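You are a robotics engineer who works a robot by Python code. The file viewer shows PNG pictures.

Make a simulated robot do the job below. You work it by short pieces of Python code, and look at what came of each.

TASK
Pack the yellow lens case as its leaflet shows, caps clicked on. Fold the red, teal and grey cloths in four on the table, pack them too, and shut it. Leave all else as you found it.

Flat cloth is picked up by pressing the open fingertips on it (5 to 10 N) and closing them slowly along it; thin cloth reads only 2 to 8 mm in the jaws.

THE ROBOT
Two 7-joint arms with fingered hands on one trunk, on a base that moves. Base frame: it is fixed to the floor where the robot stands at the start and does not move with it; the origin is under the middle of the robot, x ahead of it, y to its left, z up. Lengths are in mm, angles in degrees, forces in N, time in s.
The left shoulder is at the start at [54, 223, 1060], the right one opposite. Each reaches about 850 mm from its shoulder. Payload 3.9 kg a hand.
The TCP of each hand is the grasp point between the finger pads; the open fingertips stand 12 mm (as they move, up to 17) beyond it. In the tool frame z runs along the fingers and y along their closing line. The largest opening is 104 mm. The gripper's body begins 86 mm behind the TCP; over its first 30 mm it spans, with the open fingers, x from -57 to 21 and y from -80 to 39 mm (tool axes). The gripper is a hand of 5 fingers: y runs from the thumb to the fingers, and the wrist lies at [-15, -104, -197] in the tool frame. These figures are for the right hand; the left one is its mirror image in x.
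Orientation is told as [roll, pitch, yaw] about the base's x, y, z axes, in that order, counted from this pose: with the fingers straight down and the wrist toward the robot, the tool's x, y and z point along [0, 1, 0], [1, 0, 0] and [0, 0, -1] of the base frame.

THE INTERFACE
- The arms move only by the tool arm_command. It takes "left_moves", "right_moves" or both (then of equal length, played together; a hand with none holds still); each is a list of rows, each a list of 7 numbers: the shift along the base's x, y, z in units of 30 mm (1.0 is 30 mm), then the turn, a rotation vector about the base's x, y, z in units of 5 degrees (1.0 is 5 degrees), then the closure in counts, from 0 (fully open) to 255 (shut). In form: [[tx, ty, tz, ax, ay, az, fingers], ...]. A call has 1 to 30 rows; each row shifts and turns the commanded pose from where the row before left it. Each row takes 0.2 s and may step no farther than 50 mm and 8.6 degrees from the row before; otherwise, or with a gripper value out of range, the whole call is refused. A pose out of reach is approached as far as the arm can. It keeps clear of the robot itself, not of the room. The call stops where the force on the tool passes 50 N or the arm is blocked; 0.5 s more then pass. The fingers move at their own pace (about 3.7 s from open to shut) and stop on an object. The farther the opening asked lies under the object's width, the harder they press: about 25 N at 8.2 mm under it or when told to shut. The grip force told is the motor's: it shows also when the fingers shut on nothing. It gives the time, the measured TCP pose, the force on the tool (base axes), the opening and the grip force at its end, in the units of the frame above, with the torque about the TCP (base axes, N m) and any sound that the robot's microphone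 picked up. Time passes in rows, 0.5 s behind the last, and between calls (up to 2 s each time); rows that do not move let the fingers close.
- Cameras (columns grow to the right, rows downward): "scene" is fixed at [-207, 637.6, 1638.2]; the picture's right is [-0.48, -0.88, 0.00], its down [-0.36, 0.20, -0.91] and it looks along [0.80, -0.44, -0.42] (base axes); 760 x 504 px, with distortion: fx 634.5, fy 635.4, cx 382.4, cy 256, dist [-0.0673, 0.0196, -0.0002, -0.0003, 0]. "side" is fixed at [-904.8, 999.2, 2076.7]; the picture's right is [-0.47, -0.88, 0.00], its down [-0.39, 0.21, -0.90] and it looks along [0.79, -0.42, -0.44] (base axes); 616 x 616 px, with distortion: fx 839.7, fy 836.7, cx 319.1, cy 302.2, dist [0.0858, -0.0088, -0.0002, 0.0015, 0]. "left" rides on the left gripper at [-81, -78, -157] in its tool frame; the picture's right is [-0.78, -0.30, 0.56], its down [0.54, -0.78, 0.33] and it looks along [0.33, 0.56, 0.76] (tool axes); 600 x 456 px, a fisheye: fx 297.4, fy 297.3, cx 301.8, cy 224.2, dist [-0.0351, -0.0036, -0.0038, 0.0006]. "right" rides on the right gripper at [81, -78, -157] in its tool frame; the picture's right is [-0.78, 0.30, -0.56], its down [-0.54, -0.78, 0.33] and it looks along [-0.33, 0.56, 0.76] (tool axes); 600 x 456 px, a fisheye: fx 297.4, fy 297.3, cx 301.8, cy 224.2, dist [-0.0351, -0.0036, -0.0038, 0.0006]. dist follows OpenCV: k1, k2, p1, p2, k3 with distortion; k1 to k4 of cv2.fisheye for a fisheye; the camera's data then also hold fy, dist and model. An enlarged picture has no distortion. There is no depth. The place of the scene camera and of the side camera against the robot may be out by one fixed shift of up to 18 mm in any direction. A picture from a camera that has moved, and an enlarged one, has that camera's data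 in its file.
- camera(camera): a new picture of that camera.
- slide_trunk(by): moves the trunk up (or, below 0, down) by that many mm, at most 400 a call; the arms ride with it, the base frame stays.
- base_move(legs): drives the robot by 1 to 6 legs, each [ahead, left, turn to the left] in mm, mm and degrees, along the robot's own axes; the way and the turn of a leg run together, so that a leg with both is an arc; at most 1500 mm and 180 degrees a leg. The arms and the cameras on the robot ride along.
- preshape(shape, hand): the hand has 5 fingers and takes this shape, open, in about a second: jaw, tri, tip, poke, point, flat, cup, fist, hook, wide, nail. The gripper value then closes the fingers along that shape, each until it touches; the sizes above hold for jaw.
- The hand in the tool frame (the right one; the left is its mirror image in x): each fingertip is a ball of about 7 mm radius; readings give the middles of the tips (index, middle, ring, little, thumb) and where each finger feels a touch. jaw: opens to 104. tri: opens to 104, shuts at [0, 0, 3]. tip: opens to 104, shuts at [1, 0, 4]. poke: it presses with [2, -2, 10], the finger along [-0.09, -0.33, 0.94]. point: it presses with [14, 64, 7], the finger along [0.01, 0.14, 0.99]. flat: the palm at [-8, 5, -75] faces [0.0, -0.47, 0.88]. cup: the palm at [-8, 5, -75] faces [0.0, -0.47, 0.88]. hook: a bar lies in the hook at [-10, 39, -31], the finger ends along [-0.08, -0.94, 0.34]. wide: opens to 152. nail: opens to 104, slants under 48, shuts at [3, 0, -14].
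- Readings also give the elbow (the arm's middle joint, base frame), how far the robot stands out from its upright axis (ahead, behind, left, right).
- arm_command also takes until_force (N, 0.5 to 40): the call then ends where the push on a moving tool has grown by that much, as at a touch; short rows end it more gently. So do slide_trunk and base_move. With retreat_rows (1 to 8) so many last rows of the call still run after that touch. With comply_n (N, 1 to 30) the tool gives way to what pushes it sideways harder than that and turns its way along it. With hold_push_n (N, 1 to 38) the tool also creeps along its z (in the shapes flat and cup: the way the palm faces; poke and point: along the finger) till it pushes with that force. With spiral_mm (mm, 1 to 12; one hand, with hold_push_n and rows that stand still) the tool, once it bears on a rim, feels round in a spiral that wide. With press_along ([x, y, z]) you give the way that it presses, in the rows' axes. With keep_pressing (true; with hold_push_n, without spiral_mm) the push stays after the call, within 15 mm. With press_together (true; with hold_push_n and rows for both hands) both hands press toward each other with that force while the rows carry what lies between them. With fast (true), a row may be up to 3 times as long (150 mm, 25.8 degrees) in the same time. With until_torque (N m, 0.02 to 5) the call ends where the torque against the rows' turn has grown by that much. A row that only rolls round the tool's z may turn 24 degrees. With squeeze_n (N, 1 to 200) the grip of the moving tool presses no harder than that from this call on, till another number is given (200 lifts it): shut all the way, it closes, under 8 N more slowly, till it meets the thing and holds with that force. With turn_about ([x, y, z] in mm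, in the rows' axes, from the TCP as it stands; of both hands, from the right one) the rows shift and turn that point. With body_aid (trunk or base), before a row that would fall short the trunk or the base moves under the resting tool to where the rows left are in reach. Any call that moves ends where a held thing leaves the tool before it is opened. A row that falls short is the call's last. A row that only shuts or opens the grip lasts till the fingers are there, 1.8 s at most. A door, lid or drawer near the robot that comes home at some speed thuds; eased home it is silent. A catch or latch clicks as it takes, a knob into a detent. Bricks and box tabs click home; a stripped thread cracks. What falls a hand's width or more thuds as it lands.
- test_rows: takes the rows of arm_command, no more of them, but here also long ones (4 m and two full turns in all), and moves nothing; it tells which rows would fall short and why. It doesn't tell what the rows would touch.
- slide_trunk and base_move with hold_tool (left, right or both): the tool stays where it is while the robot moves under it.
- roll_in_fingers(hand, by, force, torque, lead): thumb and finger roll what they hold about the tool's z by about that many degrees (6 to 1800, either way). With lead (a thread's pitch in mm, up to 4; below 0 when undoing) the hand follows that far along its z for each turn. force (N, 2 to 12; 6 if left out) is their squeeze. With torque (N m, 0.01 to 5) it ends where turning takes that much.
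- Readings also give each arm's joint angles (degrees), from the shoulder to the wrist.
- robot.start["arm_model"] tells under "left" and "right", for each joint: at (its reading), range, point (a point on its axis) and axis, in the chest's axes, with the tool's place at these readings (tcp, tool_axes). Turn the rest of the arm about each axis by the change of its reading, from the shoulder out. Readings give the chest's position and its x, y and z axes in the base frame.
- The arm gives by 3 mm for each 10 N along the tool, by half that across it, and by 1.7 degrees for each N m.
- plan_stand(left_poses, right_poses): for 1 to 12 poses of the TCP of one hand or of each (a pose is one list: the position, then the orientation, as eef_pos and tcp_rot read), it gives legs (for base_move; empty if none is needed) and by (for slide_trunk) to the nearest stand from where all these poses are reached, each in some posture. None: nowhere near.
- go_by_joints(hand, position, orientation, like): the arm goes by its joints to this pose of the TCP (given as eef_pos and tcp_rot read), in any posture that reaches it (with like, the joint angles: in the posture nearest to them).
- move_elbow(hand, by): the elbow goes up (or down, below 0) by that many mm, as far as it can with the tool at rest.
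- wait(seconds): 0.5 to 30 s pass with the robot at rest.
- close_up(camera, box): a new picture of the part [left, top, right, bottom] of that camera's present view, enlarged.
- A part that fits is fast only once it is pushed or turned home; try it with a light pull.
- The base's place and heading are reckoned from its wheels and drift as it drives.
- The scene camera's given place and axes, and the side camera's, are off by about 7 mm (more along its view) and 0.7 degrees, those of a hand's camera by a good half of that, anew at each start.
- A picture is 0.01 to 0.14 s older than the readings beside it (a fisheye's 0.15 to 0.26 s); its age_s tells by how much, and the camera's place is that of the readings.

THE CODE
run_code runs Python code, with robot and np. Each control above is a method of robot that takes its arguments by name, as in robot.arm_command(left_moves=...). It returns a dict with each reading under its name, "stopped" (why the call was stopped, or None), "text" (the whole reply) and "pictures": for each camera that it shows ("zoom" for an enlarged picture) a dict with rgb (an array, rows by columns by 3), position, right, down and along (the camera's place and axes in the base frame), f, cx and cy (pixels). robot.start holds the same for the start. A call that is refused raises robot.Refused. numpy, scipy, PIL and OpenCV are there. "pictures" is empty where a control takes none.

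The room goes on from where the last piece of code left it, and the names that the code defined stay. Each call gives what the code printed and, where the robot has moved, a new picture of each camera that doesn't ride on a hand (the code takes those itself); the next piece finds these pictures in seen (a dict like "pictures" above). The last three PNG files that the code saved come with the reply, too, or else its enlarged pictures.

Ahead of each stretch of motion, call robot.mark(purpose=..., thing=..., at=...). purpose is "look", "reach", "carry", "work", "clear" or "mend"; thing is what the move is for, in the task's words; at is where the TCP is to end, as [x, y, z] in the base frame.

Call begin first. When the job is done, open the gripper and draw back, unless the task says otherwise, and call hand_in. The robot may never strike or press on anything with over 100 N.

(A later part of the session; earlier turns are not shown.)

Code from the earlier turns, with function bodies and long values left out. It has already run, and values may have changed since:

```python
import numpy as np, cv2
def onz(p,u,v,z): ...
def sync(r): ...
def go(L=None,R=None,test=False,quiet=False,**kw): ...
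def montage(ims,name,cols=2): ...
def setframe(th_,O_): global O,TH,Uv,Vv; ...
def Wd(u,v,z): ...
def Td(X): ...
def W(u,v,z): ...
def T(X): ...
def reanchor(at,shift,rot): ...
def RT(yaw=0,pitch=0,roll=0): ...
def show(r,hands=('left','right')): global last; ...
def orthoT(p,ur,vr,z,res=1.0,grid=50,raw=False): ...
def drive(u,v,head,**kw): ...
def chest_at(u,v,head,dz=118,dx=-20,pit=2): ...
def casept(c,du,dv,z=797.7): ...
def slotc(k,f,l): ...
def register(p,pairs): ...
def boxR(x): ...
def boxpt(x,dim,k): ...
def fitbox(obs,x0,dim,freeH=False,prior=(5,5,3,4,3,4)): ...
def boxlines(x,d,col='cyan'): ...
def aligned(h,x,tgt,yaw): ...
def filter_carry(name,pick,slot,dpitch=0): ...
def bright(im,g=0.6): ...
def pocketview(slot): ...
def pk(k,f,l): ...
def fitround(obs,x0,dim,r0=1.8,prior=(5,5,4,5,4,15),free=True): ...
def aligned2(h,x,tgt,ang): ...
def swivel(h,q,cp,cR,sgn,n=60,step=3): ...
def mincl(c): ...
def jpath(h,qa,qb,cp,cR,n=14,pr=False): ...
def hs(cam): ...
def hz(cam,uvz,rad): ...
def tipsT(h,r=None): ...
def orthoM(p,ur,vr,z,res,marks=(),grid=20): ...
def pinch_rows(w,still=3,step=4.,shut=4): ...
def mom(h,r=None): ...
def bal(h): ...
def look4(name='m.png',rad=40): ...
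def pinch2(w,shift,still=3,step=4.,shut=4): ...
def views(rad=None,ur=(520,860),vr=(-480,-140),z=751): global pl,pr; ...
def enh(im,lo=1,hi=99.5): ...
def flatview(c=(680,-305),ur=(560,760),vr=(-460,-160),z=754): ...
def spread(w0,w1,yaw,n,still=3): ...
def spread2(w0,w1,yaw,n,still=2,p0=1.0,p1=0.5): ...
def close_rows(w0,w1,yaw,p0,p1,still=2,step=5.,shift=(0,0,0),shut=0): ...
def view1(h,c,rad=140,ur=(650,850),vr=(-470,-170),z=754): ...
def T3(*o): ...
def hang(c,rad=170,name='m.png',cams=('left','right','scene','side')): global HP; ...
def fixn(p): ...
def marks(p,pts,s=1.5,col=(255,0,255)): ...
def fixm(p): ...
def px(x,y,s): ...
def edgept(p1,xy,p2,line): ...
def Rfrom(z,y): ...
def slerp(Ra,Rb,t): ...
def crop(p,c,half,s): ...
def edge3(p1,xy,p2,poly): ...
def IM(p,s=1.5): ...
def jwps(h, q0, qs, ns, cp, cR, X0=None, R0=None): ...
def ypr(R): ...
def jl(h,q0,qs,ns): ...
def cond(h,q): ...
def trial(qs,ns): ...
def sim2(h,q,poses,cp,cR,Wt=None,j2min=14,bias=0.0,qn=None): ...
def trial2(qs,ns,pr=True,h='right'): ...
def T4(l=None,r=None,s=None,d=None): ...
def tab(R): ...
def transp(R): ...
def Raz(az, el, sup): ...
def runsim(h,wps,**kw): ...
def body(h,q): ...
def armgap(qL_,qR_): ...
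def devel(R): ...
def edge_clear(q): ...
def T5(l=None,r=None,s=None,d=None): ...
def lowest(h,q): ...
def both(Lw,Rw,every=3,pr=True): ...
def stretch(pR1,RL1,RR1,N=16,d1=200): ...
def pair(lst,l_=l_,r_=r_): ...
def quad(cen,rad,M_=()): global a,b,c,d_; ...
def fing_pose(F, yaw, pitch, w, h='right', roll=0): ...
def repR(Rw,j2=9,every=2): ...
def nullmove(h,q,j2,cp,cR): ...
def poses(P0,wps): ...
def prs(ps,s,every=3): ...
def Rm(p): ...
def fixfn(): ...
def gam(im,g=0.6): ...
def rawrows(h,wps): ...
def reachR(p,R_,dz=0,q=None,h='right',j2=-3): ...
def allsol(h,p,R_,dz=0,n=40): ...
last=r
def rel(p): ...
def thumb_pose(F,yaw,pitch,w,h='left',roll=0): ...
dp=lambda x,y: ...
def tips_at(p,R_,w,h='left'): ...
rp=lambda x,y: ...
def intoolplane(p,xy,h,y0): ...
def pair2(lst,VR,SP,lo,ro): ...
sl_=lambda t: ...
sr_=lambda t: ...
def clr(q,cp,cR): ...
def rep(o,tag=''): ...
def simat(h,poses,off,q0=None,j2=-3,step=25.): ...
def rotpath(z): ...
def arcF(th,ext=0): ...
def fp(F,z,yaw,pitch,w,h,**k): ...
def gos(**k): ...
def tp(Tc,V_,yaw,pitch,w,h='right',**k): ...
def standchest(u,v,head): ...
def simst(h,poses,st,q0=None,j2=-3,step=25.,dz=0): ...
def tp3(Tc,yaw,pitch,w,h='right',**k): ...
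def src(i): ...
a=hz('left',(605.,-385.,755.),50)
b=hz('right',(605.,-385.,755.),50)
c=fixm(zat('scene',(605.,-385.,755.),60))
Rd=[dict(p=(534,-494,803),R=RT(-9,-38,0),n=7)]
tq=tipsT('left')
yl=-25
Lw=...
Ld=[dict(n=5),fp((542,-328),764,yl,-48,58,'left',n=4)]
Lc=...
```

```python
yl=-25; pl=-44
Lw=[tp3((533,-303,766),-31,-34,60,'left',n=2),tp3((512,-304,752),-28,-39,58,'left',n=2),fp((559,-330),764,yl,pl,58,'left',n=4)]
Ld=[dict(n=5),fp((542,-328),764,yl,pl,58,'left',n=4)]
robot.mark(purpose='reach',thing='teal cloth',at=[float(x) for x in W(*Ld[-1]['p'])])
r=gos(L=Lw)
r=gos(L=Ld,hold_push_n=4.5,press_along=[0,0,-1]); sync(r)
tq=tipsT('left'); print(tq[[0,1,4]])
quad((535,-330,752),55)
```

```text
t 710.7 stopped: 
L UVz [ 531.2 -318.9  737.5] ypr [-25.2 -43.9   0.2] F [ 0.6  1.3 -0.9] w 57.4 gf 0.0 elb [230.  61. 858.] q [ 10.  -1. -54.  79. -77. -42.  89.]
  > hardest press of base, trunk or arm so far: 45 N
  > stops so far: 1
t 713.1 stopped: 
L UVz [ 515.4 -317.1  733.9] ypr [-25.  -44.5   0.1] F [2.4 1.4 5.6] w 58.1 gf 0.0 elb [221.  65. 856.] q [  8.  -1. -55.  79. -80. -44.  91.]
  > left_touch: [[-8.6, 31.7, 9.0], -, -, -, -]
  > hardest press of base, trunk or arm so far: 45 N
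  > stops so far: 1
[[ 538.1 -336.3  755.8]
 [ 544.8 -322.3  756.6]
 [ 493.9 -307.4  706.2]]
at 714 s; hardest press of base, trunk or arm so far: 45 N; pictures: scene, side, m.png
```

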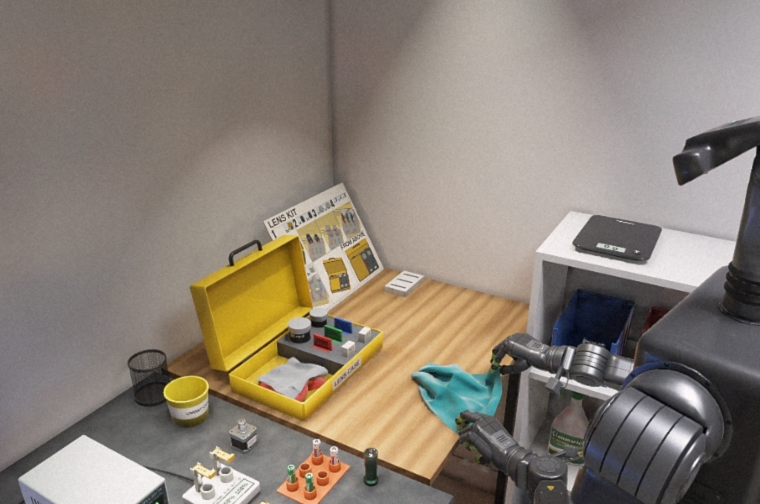

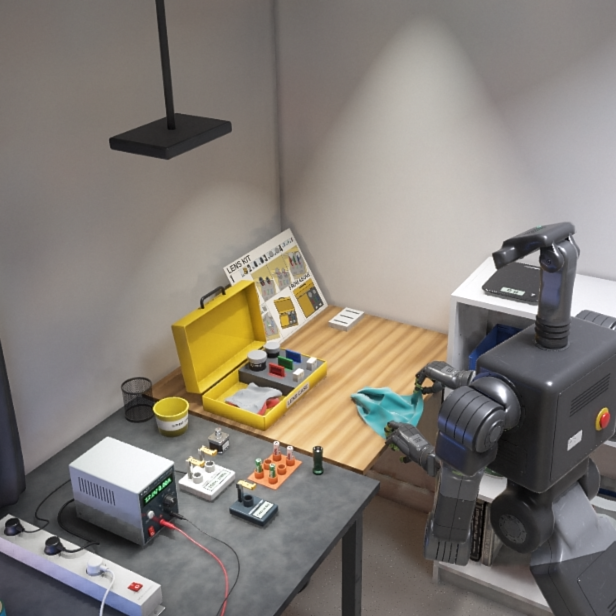

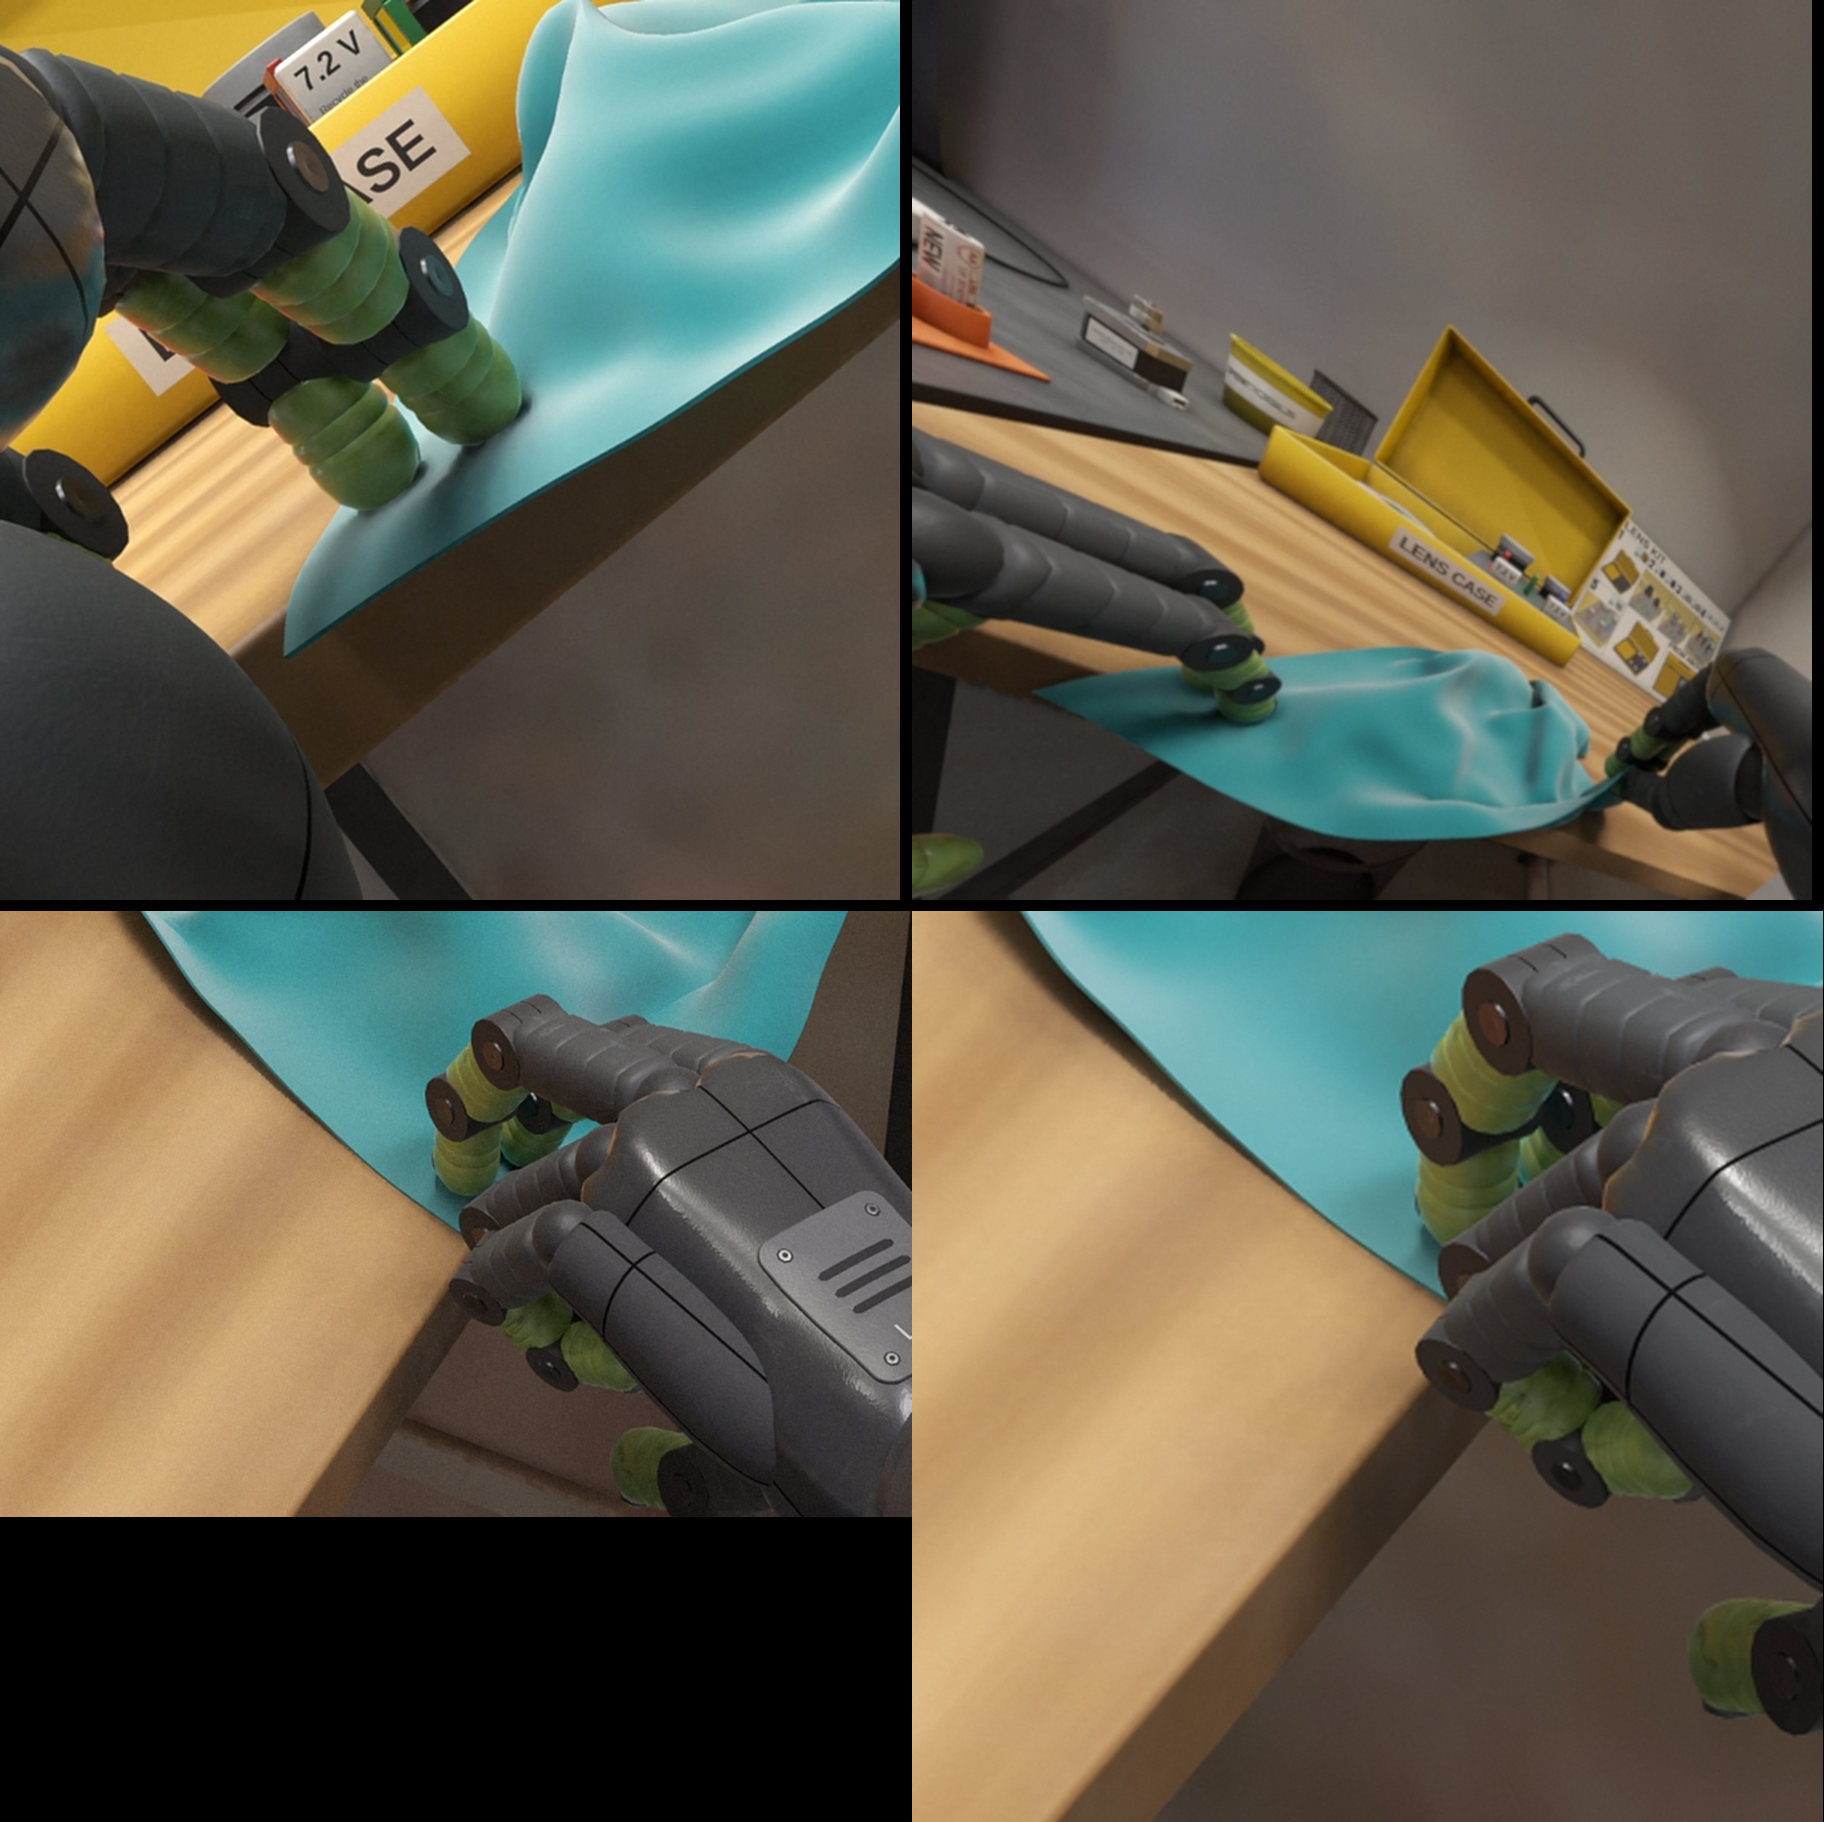

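```python
print('B',T5(l=(285,657),r=(1033,693)))
E=edge3(a,px(520,510,1.5),b,[px(x-912,y,1.5) for x,y in [(1033,693),(1130,740),(1230,795),(1330,833),(1450,840)]]); print(E)
```

```text
B (array([ 523. , -298.9,  748.5]), [0.2, 0.2])
(array([ 515.6, -330.8,  746.5]), 0.1)
at 714 s; hardest press of base, trunk or arm so far: 45 N; pictures: none, as the robot has not moved
```

```python
Lc=[fp((545,-329),762,yl,pl,50,'left',n=2),fp((551.5,-330),761,yl,pl,42,'left',n=2),fp((551.5,-330),756.3,yl,pl,38,'left',n=2),fp((542,-328),756.3,yl,pl,28,'left',n=3),fp((539,-327),756.8,yl,pl,16,'left',n=3),fp((535,-326),762,yl,pl,3,'left',n=4)]
Lc[-1]['g']=255
robot.mark(purpose='work',thing='teal cloth',at=[float(x) for x in W(*Lc[-1]['p'])])
r=gos(L=Lc+[dict(n=1,g=255)],squeeze_n=20)
print(tipsT('left')[[0,1,4]],last['left_fingertips'])
quad((530,-325,755),55)
```

```text
t 716.8 stopped: stopped in row 12 (left hand): the held thing left the tool; the commanded pose is now the
L UVz [ 526.1 -323.9  749.8] ypr [-25.1 -44.    0.1] F [1.1 1.2 3.1] w 16.4 gf 10.3 elb [231.  60. 858.] q [ 10.  -1. -55.  81. -75. -44.  86.]
  > hardest press of base, trunk or arm so far: 45 N
  > stops so far: 1
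Traceback (most recent call last):
  File "code375", line 4, in <module>
    r=gos(L=Lc+[dict(n=1,g=255)],squeeze_n=20)
  File "code312", line 4, in gos
    if r['stopped']: raise RuntimeError('stopped: '+str(r['stopped']))
                     ^^^^^^^^^^^^^^^^^^^^^^^^^^^^^^^^^^^^^^^^^^^^^^^^^
RuntimeError: stopped: stopped in row 12 (left hand): the held thing left the tool; the commanded pose is now the measured one
at 717 s; hardest press of base, trunk or arm so far: 45 N; pictures: scene, side
```

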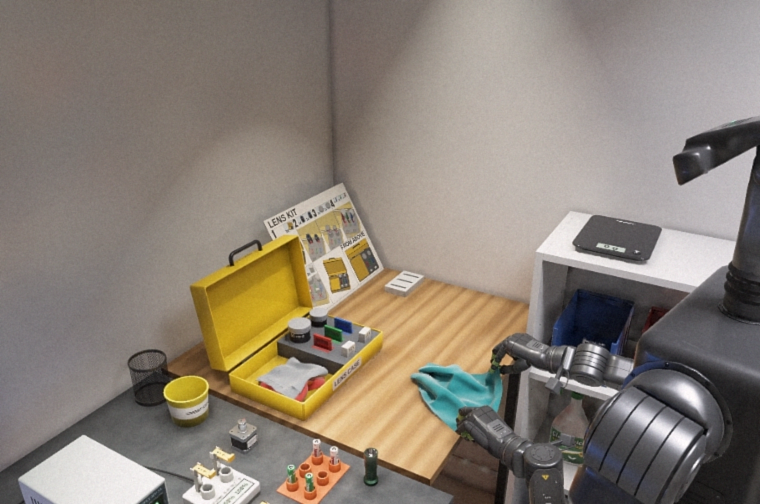

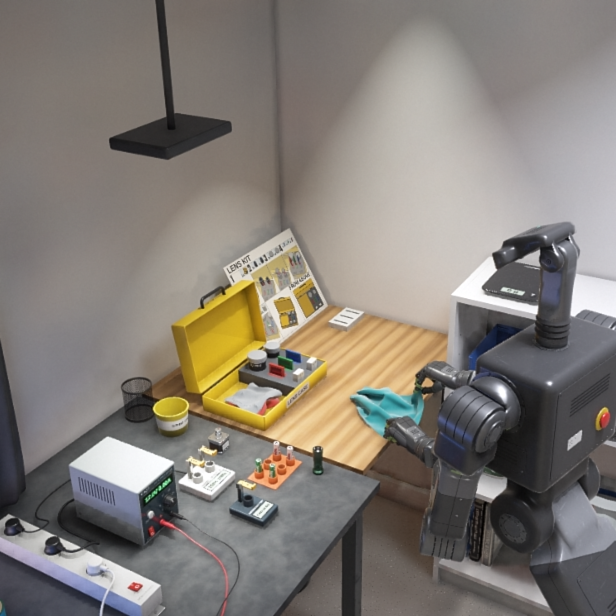

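```python
sync(last)
print(tipsT('left')[[0,1,4]],last['left_fingertips'])
quad((530,-325,752),50)
```

```text
[[ 533.1 -336.   757.2]
 [ 541.8 -321.3  757.7]
 [ 522.8 -322.5  746.3]] [[-8.0, 13.4, 2.7], [9.0, 14.9, 3.4], [24.7, -6.2, -60.8], [37.1, -7.0, -67.4], [-0.1, -5.0, 0.0]]
at 718 s; hardest press of base, trunk or arm so far: 45 N; pictures: m.png
```

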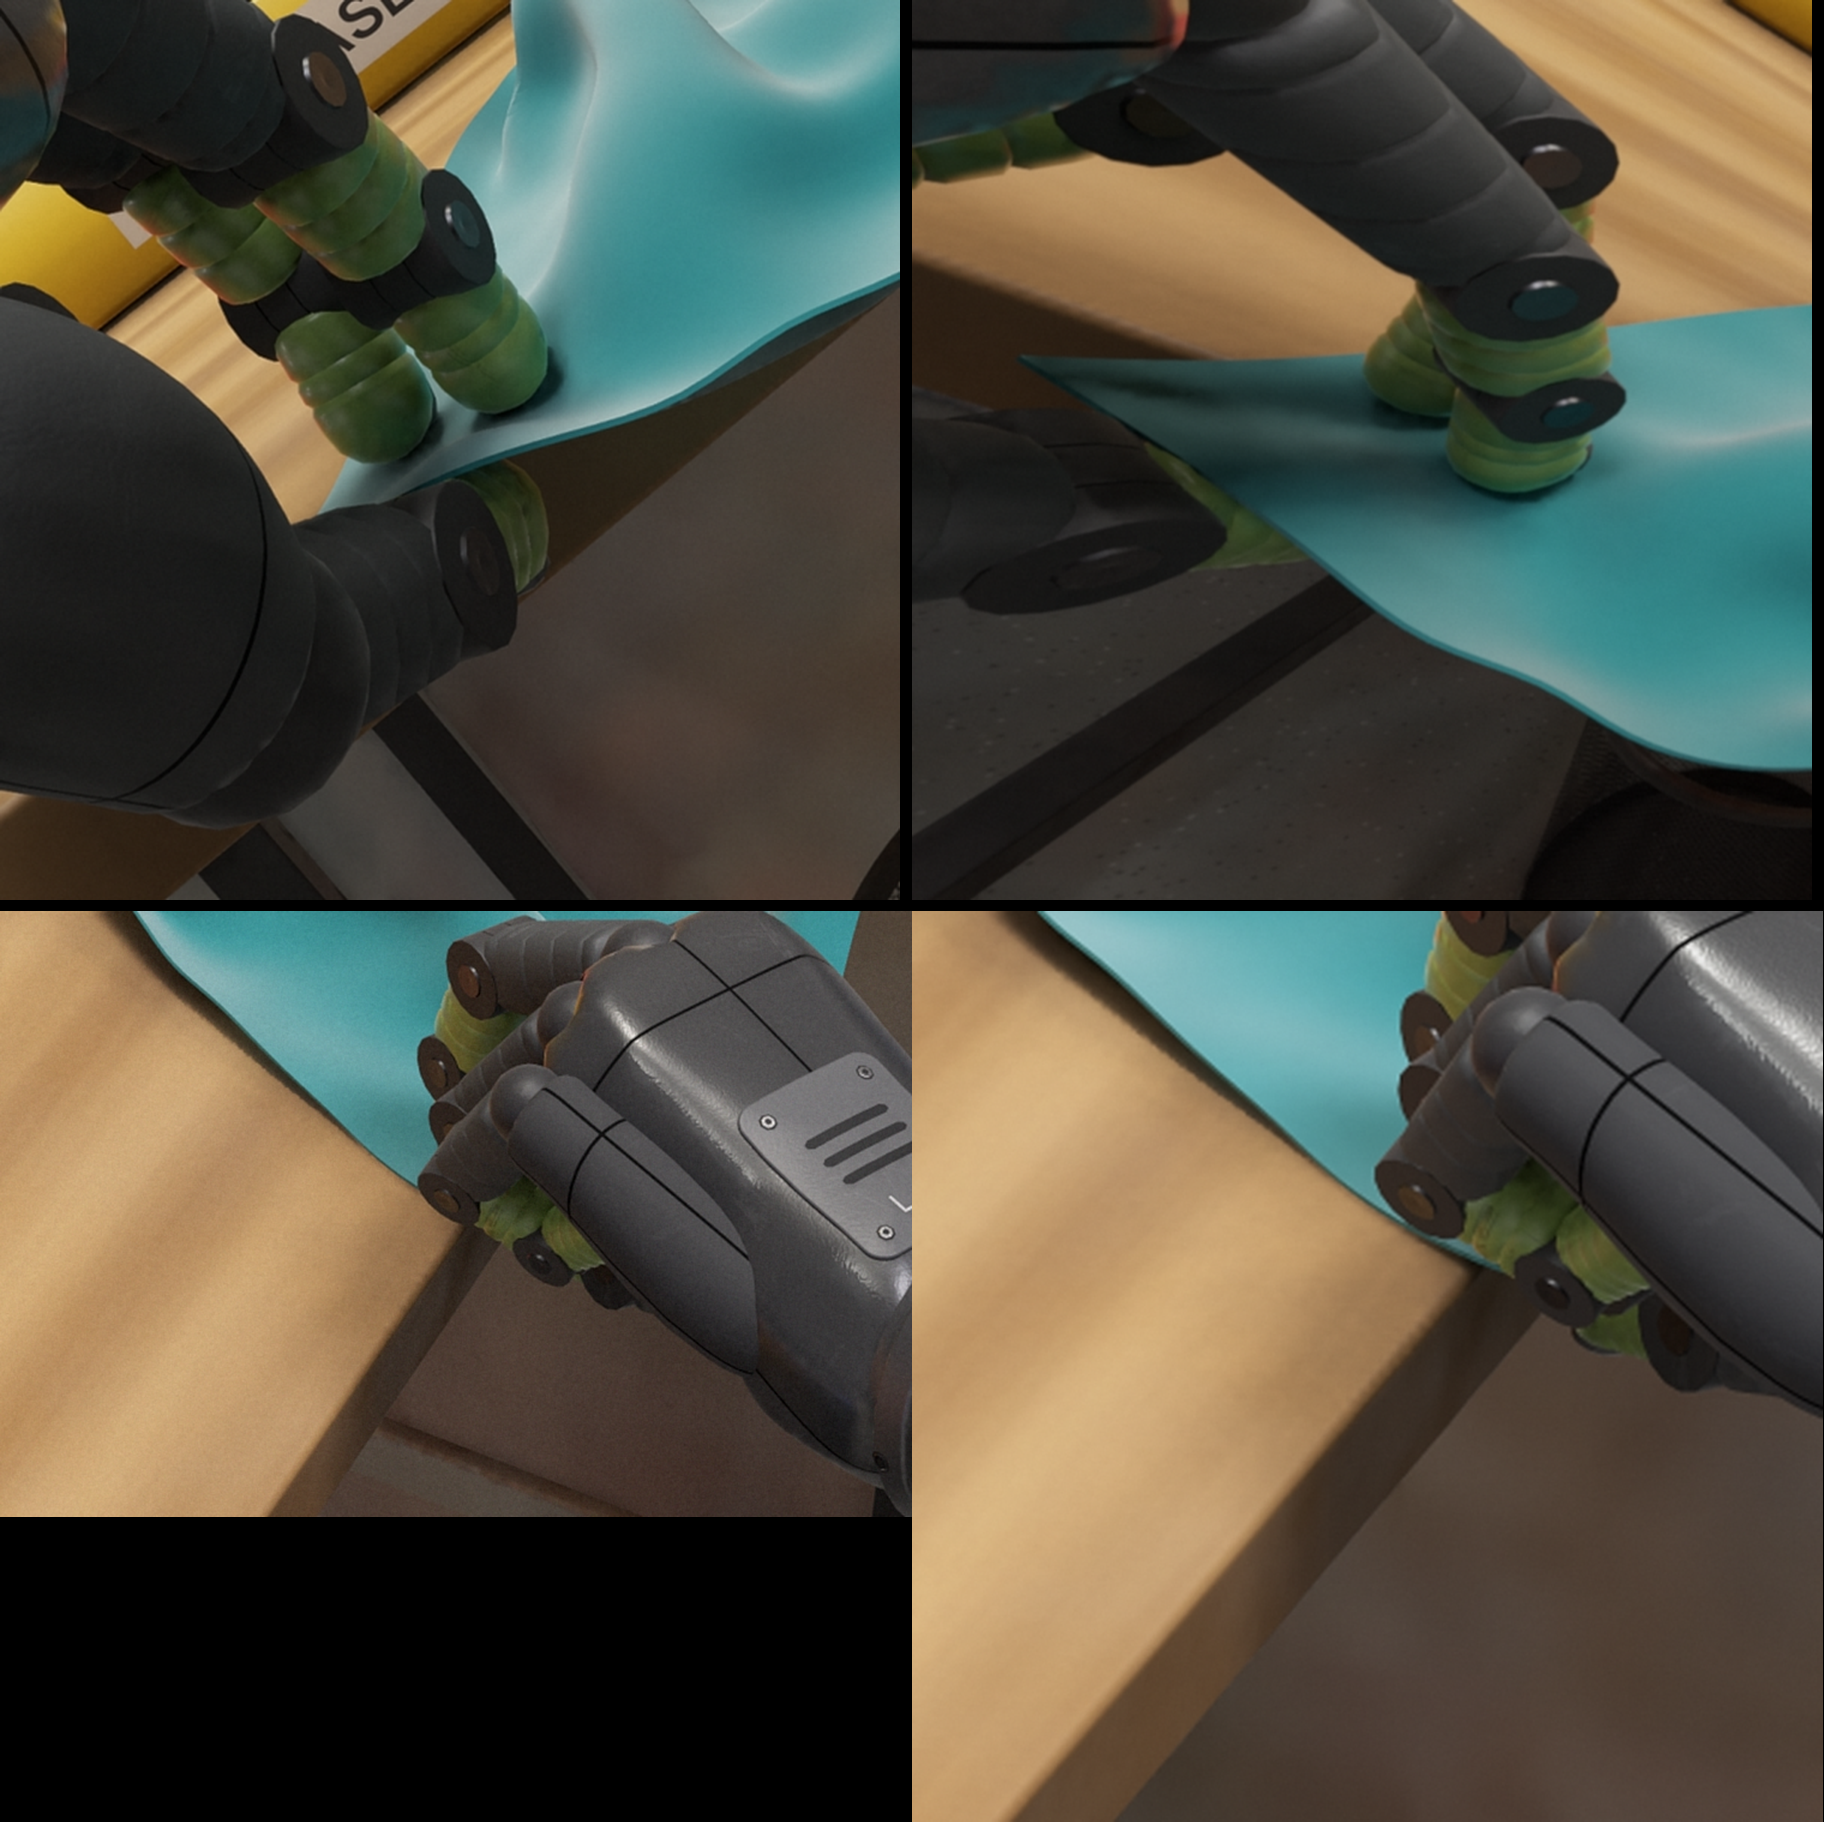

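```python
Lc=[dict(p=(526,-323.5,757.5),g=255,n=3),dict(n=2,g=255)]
r=go(L=Lc,squeeze_n=20)
print(tipsT('left')[[0,1,4]],last['left_fingertips'])
quad((530,-325,755),50)
```

```text
t 719.9 stopped: 
L UVz [ 525.6 -323.8  755.8] ypr [-25.1 -43.8   0.2] F [0.7 1.8 0.5] w 3.1 gf 20.0 elb [230.  60. 858.] q [ 10.  -1. -54.  82. -73. -44.  84.]
  > hardest press of base, trunk or arm so far: 45 N
  > stops so far: 1
[[ 527.6 -335.1  758.1]
 [ 536.1 -319.8  758.8]
 [ 524.7 -323.1  755. ]] [[-9.3, 6.4, 2.9], [8.1, 7.7, 3.3], [25.5, -4.1, -65.6], [36.5, -4.5, -69.8], [0.3, -1.3, -0.2]]
at 720 s; hardest press of base, trunk or arm so far: 45 N; pictures: scene, side, m.png
```

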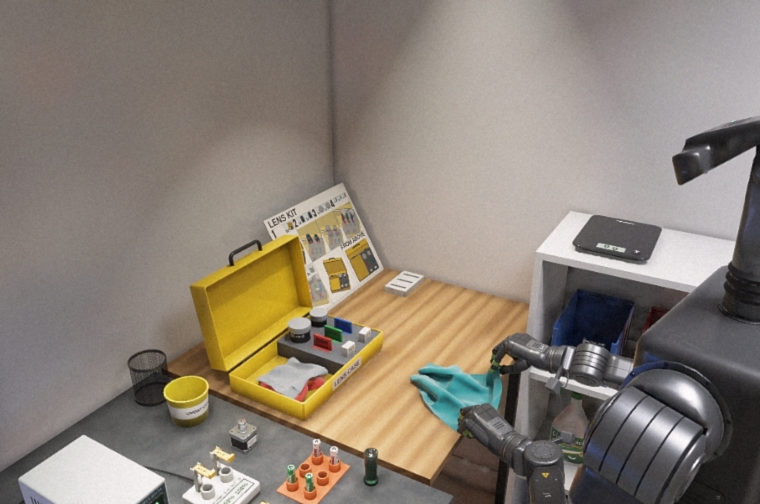

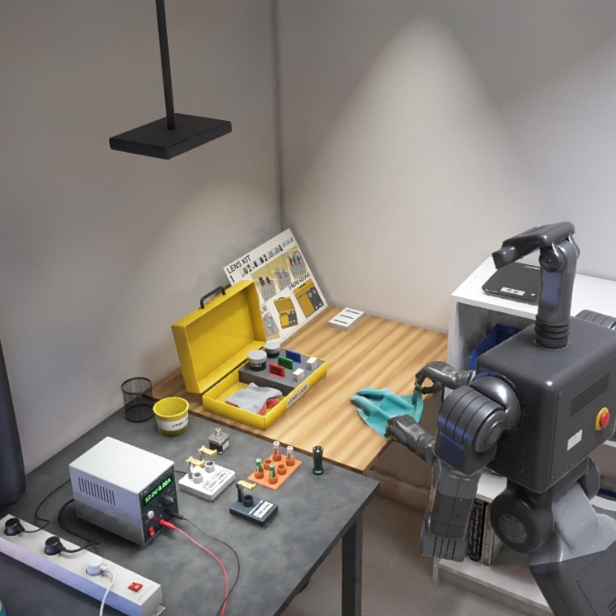

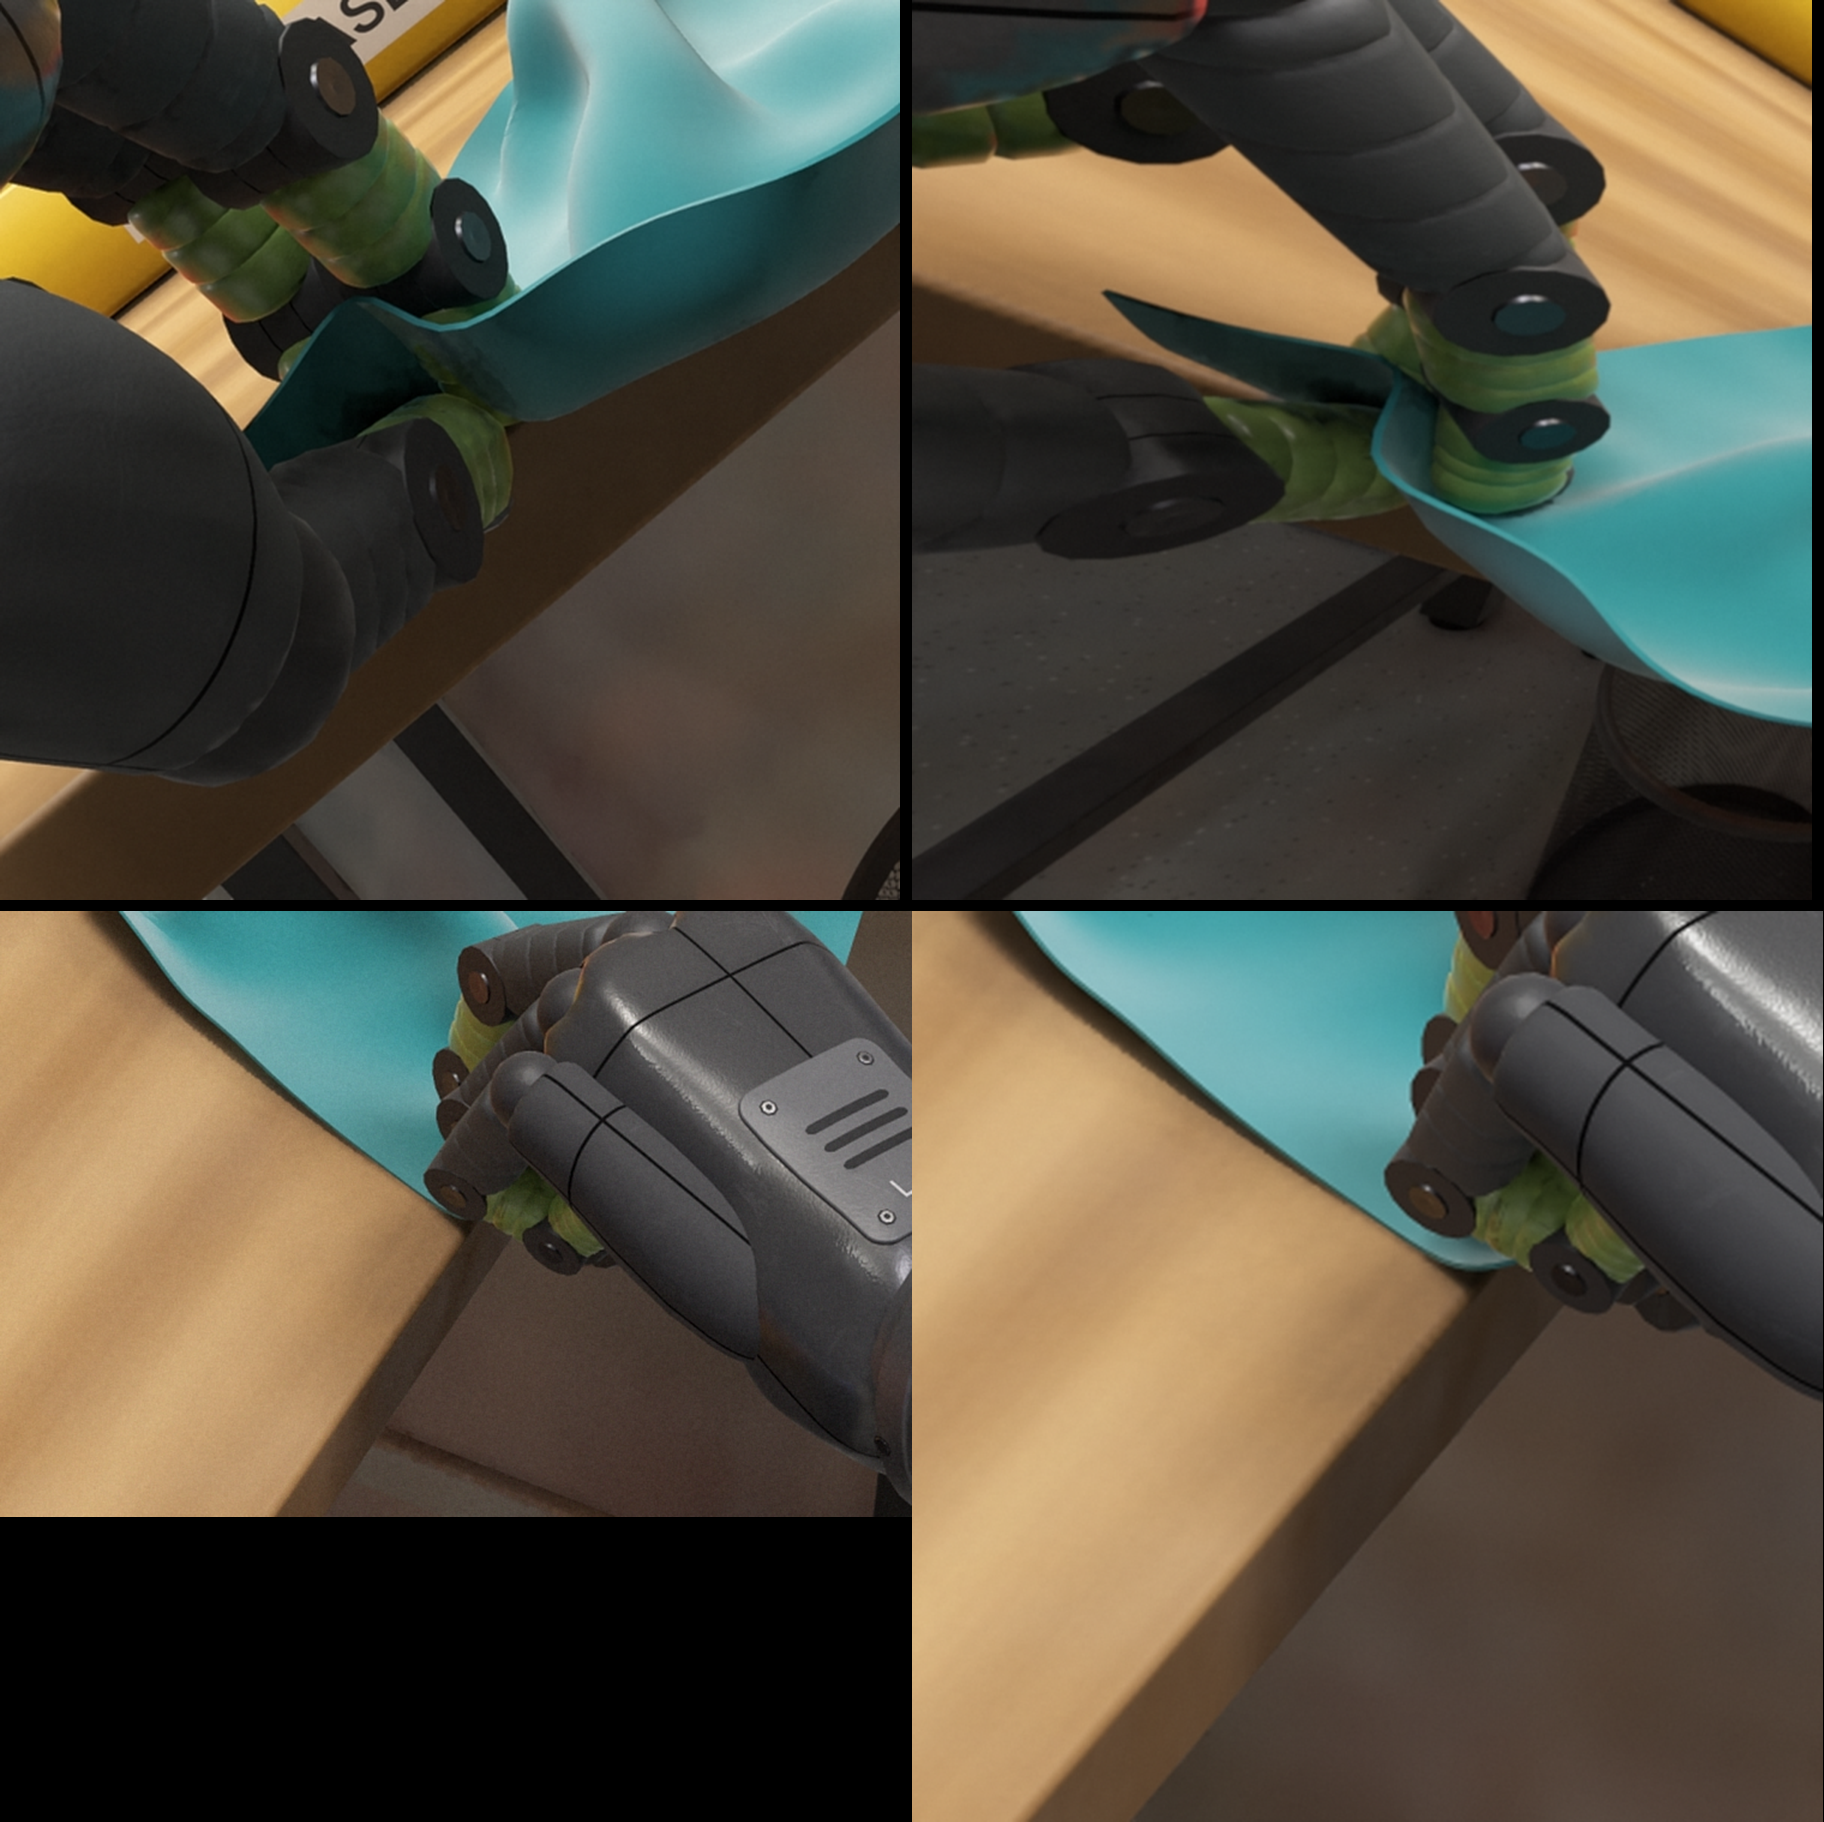

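```python
RLh=RT(-10,-20,-14); RRh=RT(-6,-20,12)
Lw=[dict(p=(540,-308,815),R=RT(-22,-38,-3),n=4),dict(p=(580,-268,905),R=RT(-16,-28,-9),n=4),dict(p=(622,-232,1005),R=RLh,n=5)]
Rw=[dict(p=(545,-482,835),R=RT(-9,-35,2),n=4),dict(p=(582,-450,908),R=RT(-8,-28,7),n=4),dict(p=(622,-420,1005),R=RRh,n=5)]
L2,R2_=pair2([(612,992,-18,3),(632,975,-17,3),(684,928,-14,5),(728,889,-13,3),(762,862,-13,3)],-422,192,(-10,-14),(-6,12))
L3=[dict(p=(700,-230,840),R=RT(-11,-25,-8),n=5),dict(p=(630,-230,780),R=RT(-12,-36,-3),n=5)]; R3_=[dict(p=(700,-422,840),R=RT(-7,-25,8),n=5),dict(p=(630,-422,780),R=RT(-8,-36,3),n=5)]
_=both(Lw+L2+L3,Rw+R2_+R3_,3)
t=go(L=Lw+L2,R=Rw+R2_,test=True)
```

```text
2 L [ 536 -312  801] [ 10   0 -51  94 -56 -47  66] R [ 543 -485  827] [  3  34 -17 109  -3 -30  38] elbR [  42 -514  904] d 175 42 shelf 61 err 0.00 0.00
5 L [ 560 -288  860] [ 15   1 -46 105 -35 -58  51] R [ 564 -466  872] [ 13  38 -23 112   9 -41  37] elbR [  82 -542  924] d 178 41 shelf 33 err 0.00 0.00
8 L [ 588 -261  925] [ 23   1 -39 112 -18 -73  41] R [ 590 -444  927] [ 27  38 -27 112  22 -54  34] elbR [ 139 -557  948] d 183 51 shelf 18 err 0.00 0.00
11 L [ 614 -239  985] [ 32  -1 -31 114  -9 -85  37] R [ 614 -426  986] [ 40  35 -28 109  33 -65  32] elbR [ 197 -558  977] d 187 63 shelf 17 err 0.00 0.00
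14 L [ 615 -231  996] [ 34  -2 -29 114  -7 -90  36] R [ 615 -421  996] [ 44  34 -29 107  37 -69  32] elbR [ 210 -558  986] d 191 70 shelf 17 err 0.00 0.00
17 L [ 625 -230  981] [ 34  -2 -28 111  -6 -88  36] R [ 625 -422  981] [ 44  33 -30 104  37 -68  31] elbR [ 215 -553  984] d 192 71 shelf 22 err 0.00 0.00
20 L [ 653 -230  956] [ 34  -1 -26 105  -3 -82  36] R [ 653 -422  956] [ 46  30 -32  95  36 -65  28] elbR [ 232 -540  983] d 192 71 shelf 35 err 0.00 0.00
23 L [ 684 -230  928] [ 36   0 -24  96  -1 -77  35] R [ 684 -422  928] [ 48  26 -34  85  36 -61  24] elbR [ 253 -523  985] d 192 70 shelf 52 err 0.00 0.00
26 L [ 728 -230  889] [ 39   0 -23  83   2 -67  33] R [ 728 -422  889] [ 52  19 -36  68  37 -53  18] elbR [ 283 -496  993] d 192 70 shelf 79 err 0.00 0.00
29 L [ 762 -230  862] [ 42   0 -22  71   3 -58  32] R [ 762 -422  862] [ 56  14 -37  52  40 -45  11] elbR [ 310 -470 1007] d 192 70 shelf 105 err 0.00 0.00
32 L [ 725 -230  849] [ 32   0 -26  82  -8 -56  37] R [ 725 -422  849] [ 45  19 -36  70  28 -42  22] elbR [ 257 -489  962] d 192 54 shelf 86 err 0.00 0.00
35 L [ 686 -230  828] [ 23   0 -29  89 -23 -51  42] R [ 686 -422  828] [ 33  21 -32  82  13 -36  28] elbR [ 203 -487  923] d 192 39 shelf 88 err 0.00 0.00
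38 L [ 644 -230  792] [ 12  -2 -31  90 -42 -42  52] R [ 644 -422  792] [ 19  19 -26  87  -3 -28  32] elbR [ 146 -460  887] d 192 24 shelf 115 err 0.00 0.00
39 L [ 630 -230  780] [  9  -3 -31  89 -51 -39  57] R [ 630 -422  780] [ 15  17 -23  88  -9 -24  33] elbR [ 127 -446  877] d 192 20 shelf 129 err 0.00 0.00
30 rows: every row is in reach
left fingertips at the last pose, as now bent (base frame): [[783.0, 190.0, 860.0], [778.0, 206.0, 857.0], [742.0, 227.0, 915.0], [736.0, 239.0, 916.0], [772.0, 196.0, 859.0]]
right fingertips at the last pose, as now bent (base frame): [[872.0, 43.0, 860.0], [880.0, 28.0, 857.0], [876.0, -8.0, 918.0], [880.0, -20.0, 920.0], [871.0, 32.0, 858.0]]
at 720 s; hardest press of base, trunk or arm so far: 45 N; pictures: scene, side
```

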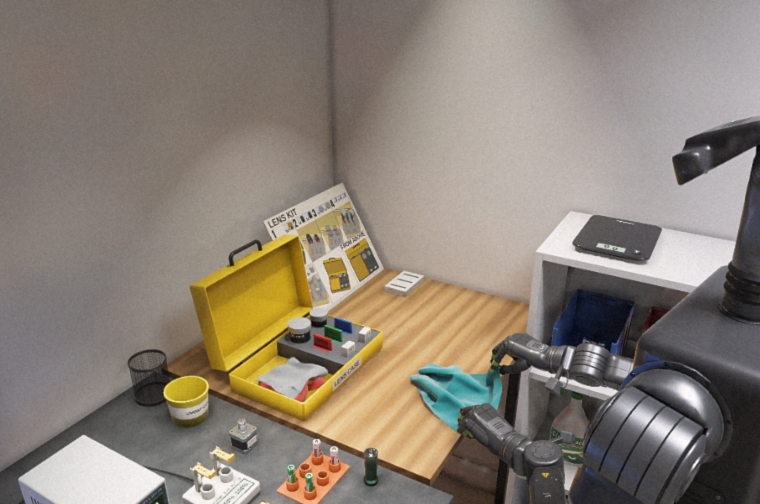

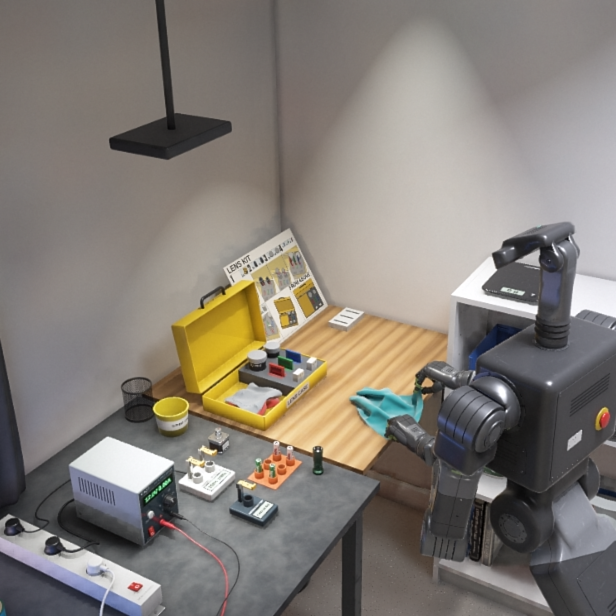

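```python
print([j['range'] for j in robot.start['arm_model']['left']['joints']] if 'joints' in robot.start['arm_model']['left'] else robot.start['arm_model']['left'].keys())
for (ly,lp,lr),(ry,rp,rr) in [((-14,-24,-20),(-10,-24,2)),((-18,-28,-18),(-12,-28,4))]:
    RLh=RT(ly,lp,lr); RRh=RT(ry,rp,rr)
    Lw=[dict(p=(545,-285,805),R=RT(-24,-38,-5),n=4),dict(p=(590,-245,895),R=RT(-20,-31,-12),n=4),dict(p=(622,-227,1005),R=RLh,n=5)]
    Rw=[dict(p=(548,-458,820),R=RT(-9,-36,0),n=4),dict(p=(592,-428,897),R=RT(-10,-30,1),n=4),dict(p=(622,-415,1005),R=RRh,n=5)]
    L2,R2_=pair2([(612,992,lp,3),(632,975,lp+2,3),(684,928,-17,5),(728,889,-14,3),(762,862,-13,3)],-418,192,(ly,lr),(ry,rr))
    _=both(Lw+L2,Rw+R2_,3); print()
```

```text
dict_keys(['at', 'range', 'point', 'axis', 'slides', 'tcp', 'tool_axes'])
2 L [ 540 -295  793] [ 10   5 -51  96 -52 -44  67] R [ 545 -467  816] [  2  28 -17 108  -9 -30  37] elbR [  44 -486  888] d 174 42 shelf 89 err 0.00 0.00
5 L [ 568 -265  850] [ 17  11 -48 108 -29 -52  55] R [ 570 -443  858] [ 11  28 -22 112  -3 -44  34] elbR [  89 -494  893] d 178 45 shelf 81 err 0.00 0.00
8 L [ 596 -241  917] [ 25  14 -42 115  -9 -63  49] R [ 598 -425  919] [ 23  26 -24 113   5 -61  31] elbR [ 153 -498  908] d 184 53 shelf 77 err 0.00 0.00
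11 L [ 616 -231  983] [ 34  13 -36 117   3 -75  47] R [ 616 -418  983] [ 36  23 -25 112  12 -74  29] elbR [ 212 -501  937] d 187 60 shelf 74 err 0.00 0.00
14 L [ 615 -226  996] [ 35  13 -34 118   6 -78  48] R [ 615 -417  996] [ 38  23 -24 112  14 -77  28] elbR [ 222 -502  944] d 191 65 shelf 73 err 0.00 0.00
17 L [ 625 -226  981] [ 35  13 -34 115   7 -75  47] R [ 625 -418  981] [ 38  22 -25 109  14 -76  28] elbR [ 224 -499  943] d 192 66 shelf 76 err 0.00 0.00
20 L [ 653 -226  956] [ 36  13 -33 108  10 -71  46] R [ 653 -418  956] [ 40  20 -27 100  14 -72  27] elbR [ 239 -489  947] d 192 65 shelf 86 err 0.00 0.00
23 L [ 684 -226  928] [ 38  13 -33  98  13 -66  43] R [ 684 -418  928] [ 44  17 -28  89  14 -68  25] elbR [ 259 -476  955] d 192 64 shelf 99 err 0.00 0.00
26 L [ 728 -226  889] [ 42  12 -33  84  18 -59  39] R [ 728 -418  889] [ 49  12 -30  72  15 -60  22] elbR [ 289 -456  972] d 192 64 shelf 119 err 0.00 0.00
29 L [ 762 -226  862] [ 45  10 -33  71  21 -51  35] R [ 762 -418  862] [ 54   7 -31  56  15 -52  20] elbR [ 315 -436  992] d 192 63 shelf 139 err 0.00 0.00

2 L [ 540 -295  793] [ 10   5 -51  96 -52 -44  67] R [ 545 -467  816] [  2  28 -17 108  -9 -30  37] elbR [  44 -486  888] d 174 42 shelf 89 err 0.00 0.00
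5 L [ 568 -265  850] [ 17  11 -48 108 -29 -52  55] R [ 570 -443  858] [ 11  28 -22 112  -3 -44  34] elbR [  89 -494  893] d 178 45 shelf 81 err 0.00 0.00
8 L [ 596 -241  917] [ 25  15 -43 115  -9 -62  49] R [ 598 -425  919] [ 23  25 -24 113   4 -60  32] elbR [ 150 -497  906] d 184 55 shelf 78 err 0.00 0.00
11 L [ 616 -231  983] [ 33  15 -37 117   3 -71  46] R [ 616 -418  983] [ 33  23 -24 114   9 -71  30] elbR [ 201 -498  928] d 187 65 shelf 77 err 0.00 0.00
14 L [ 615 -226  996] [ 35  16 -36 119   6 -72  46] R [ 615 -417  996] [ 35  23 -24 114  10 -73  30] elbR [ 209 -499  933] d 191 71 shelf 76 err 0.00 0.00
17 L [ 625 -226  981] [ 34  16 -36 116   7 -70  46] R [ 625 -418  981] [ 35  22 -24 111  10 -71  30] elbR [ 211 -495  933] d 192 72 shelf 80 err 0.00 0.00
20 L [ 653 -226  956] [ 36  16 -35 108  12 -68  44] R [ 653 -418  956] [ 38  20 -26 102  12 -70  29] elbR [ 232 -486  940] d 192 71 shelf 89 err 0.00 0.00
23 L [ 684 -226  928] [ 40  15 -35  97  17 -65  41] R [ 684 -418  928] [ 43  16 -27  89  14 -68  27] elbR [ 258 -474  953] d 192 69 shelf 101 err 0.00 0.00
26 L [ 728 -226  889] [ 43  14 -35  83  22 -58  36] R [ 728 -418  889] [ 48  12 -29  72  14 -60  24] elbR [ 288 -454  970] d 192 68 shelf 121 err 0.00 0.00
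29 L [ 762 -226  862] [ 47  12 -35  70  25 -51  31] R [ 762 -418  862] [ 53   7 -30  56  15 -52  22] elbR [ 313 -435  990] d 192 68 shelf 140 err 0.00 0.00
at 720 s; hardest press of base, trunk or arm so far: 45 N; pictures: none, as the robot has not moved
```

```python
(ly,lp,lr),(ry,rp,rr)=((-14,-24,-18),(-9,-24,4))
RLh=RT(ly,lp,lr); RRh=RT(ry,rp,rr)
Lw=[dict(p=(545,-285,805),R=RT(-24,-38,-5),n=4),dict(p=(590,-245,895),R=RT(-20,-31,-12),n=4),dict(p=(622,-227,1005),R=RLh,n=5)]
Rw=[dict(p=(548,-458,820),R=RT(-9,-36,0),n=4),dict(p=(592,-428,897),R=RT(-10,-30,1),n=4),dict(p=(622,-415,1005),R=RRh,n=5)]
robot.mark(purpose='work',thing='teal cloth',at=[float(x) for x in W(622,-321,1005)])
r=gos(L=Lw,R=Rw)
quad((630,-320,900),160)
```

```text
t 723.7 stopped: 
L UVz [ 622.6 -226.6 1002.3] ypr [-14.1 -23.6 -18. ] F [ 0.5  1.  -1.3] w 2.4 gf 19.8 elb [398. 106. 934.] q [ 39.  14. -37. 117.   6. -81.  49.]
R UVz [ 623.  -414.4 1003.9] ypr [ -9.  -24.    3.8] F [-0.2  0.7  0.5] w 0.0 gf 19.5 elb [ 228. -507.  951.] q [ 39.  24. -24. 112.  18. -76.  28.]
  > hardest press of base, trunk or arm so far: 45 N
  > stops so far: 1
at 726 s; hardest press of base, trunk or arm so far: 45 N; pictures: scene, side, m.png
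```

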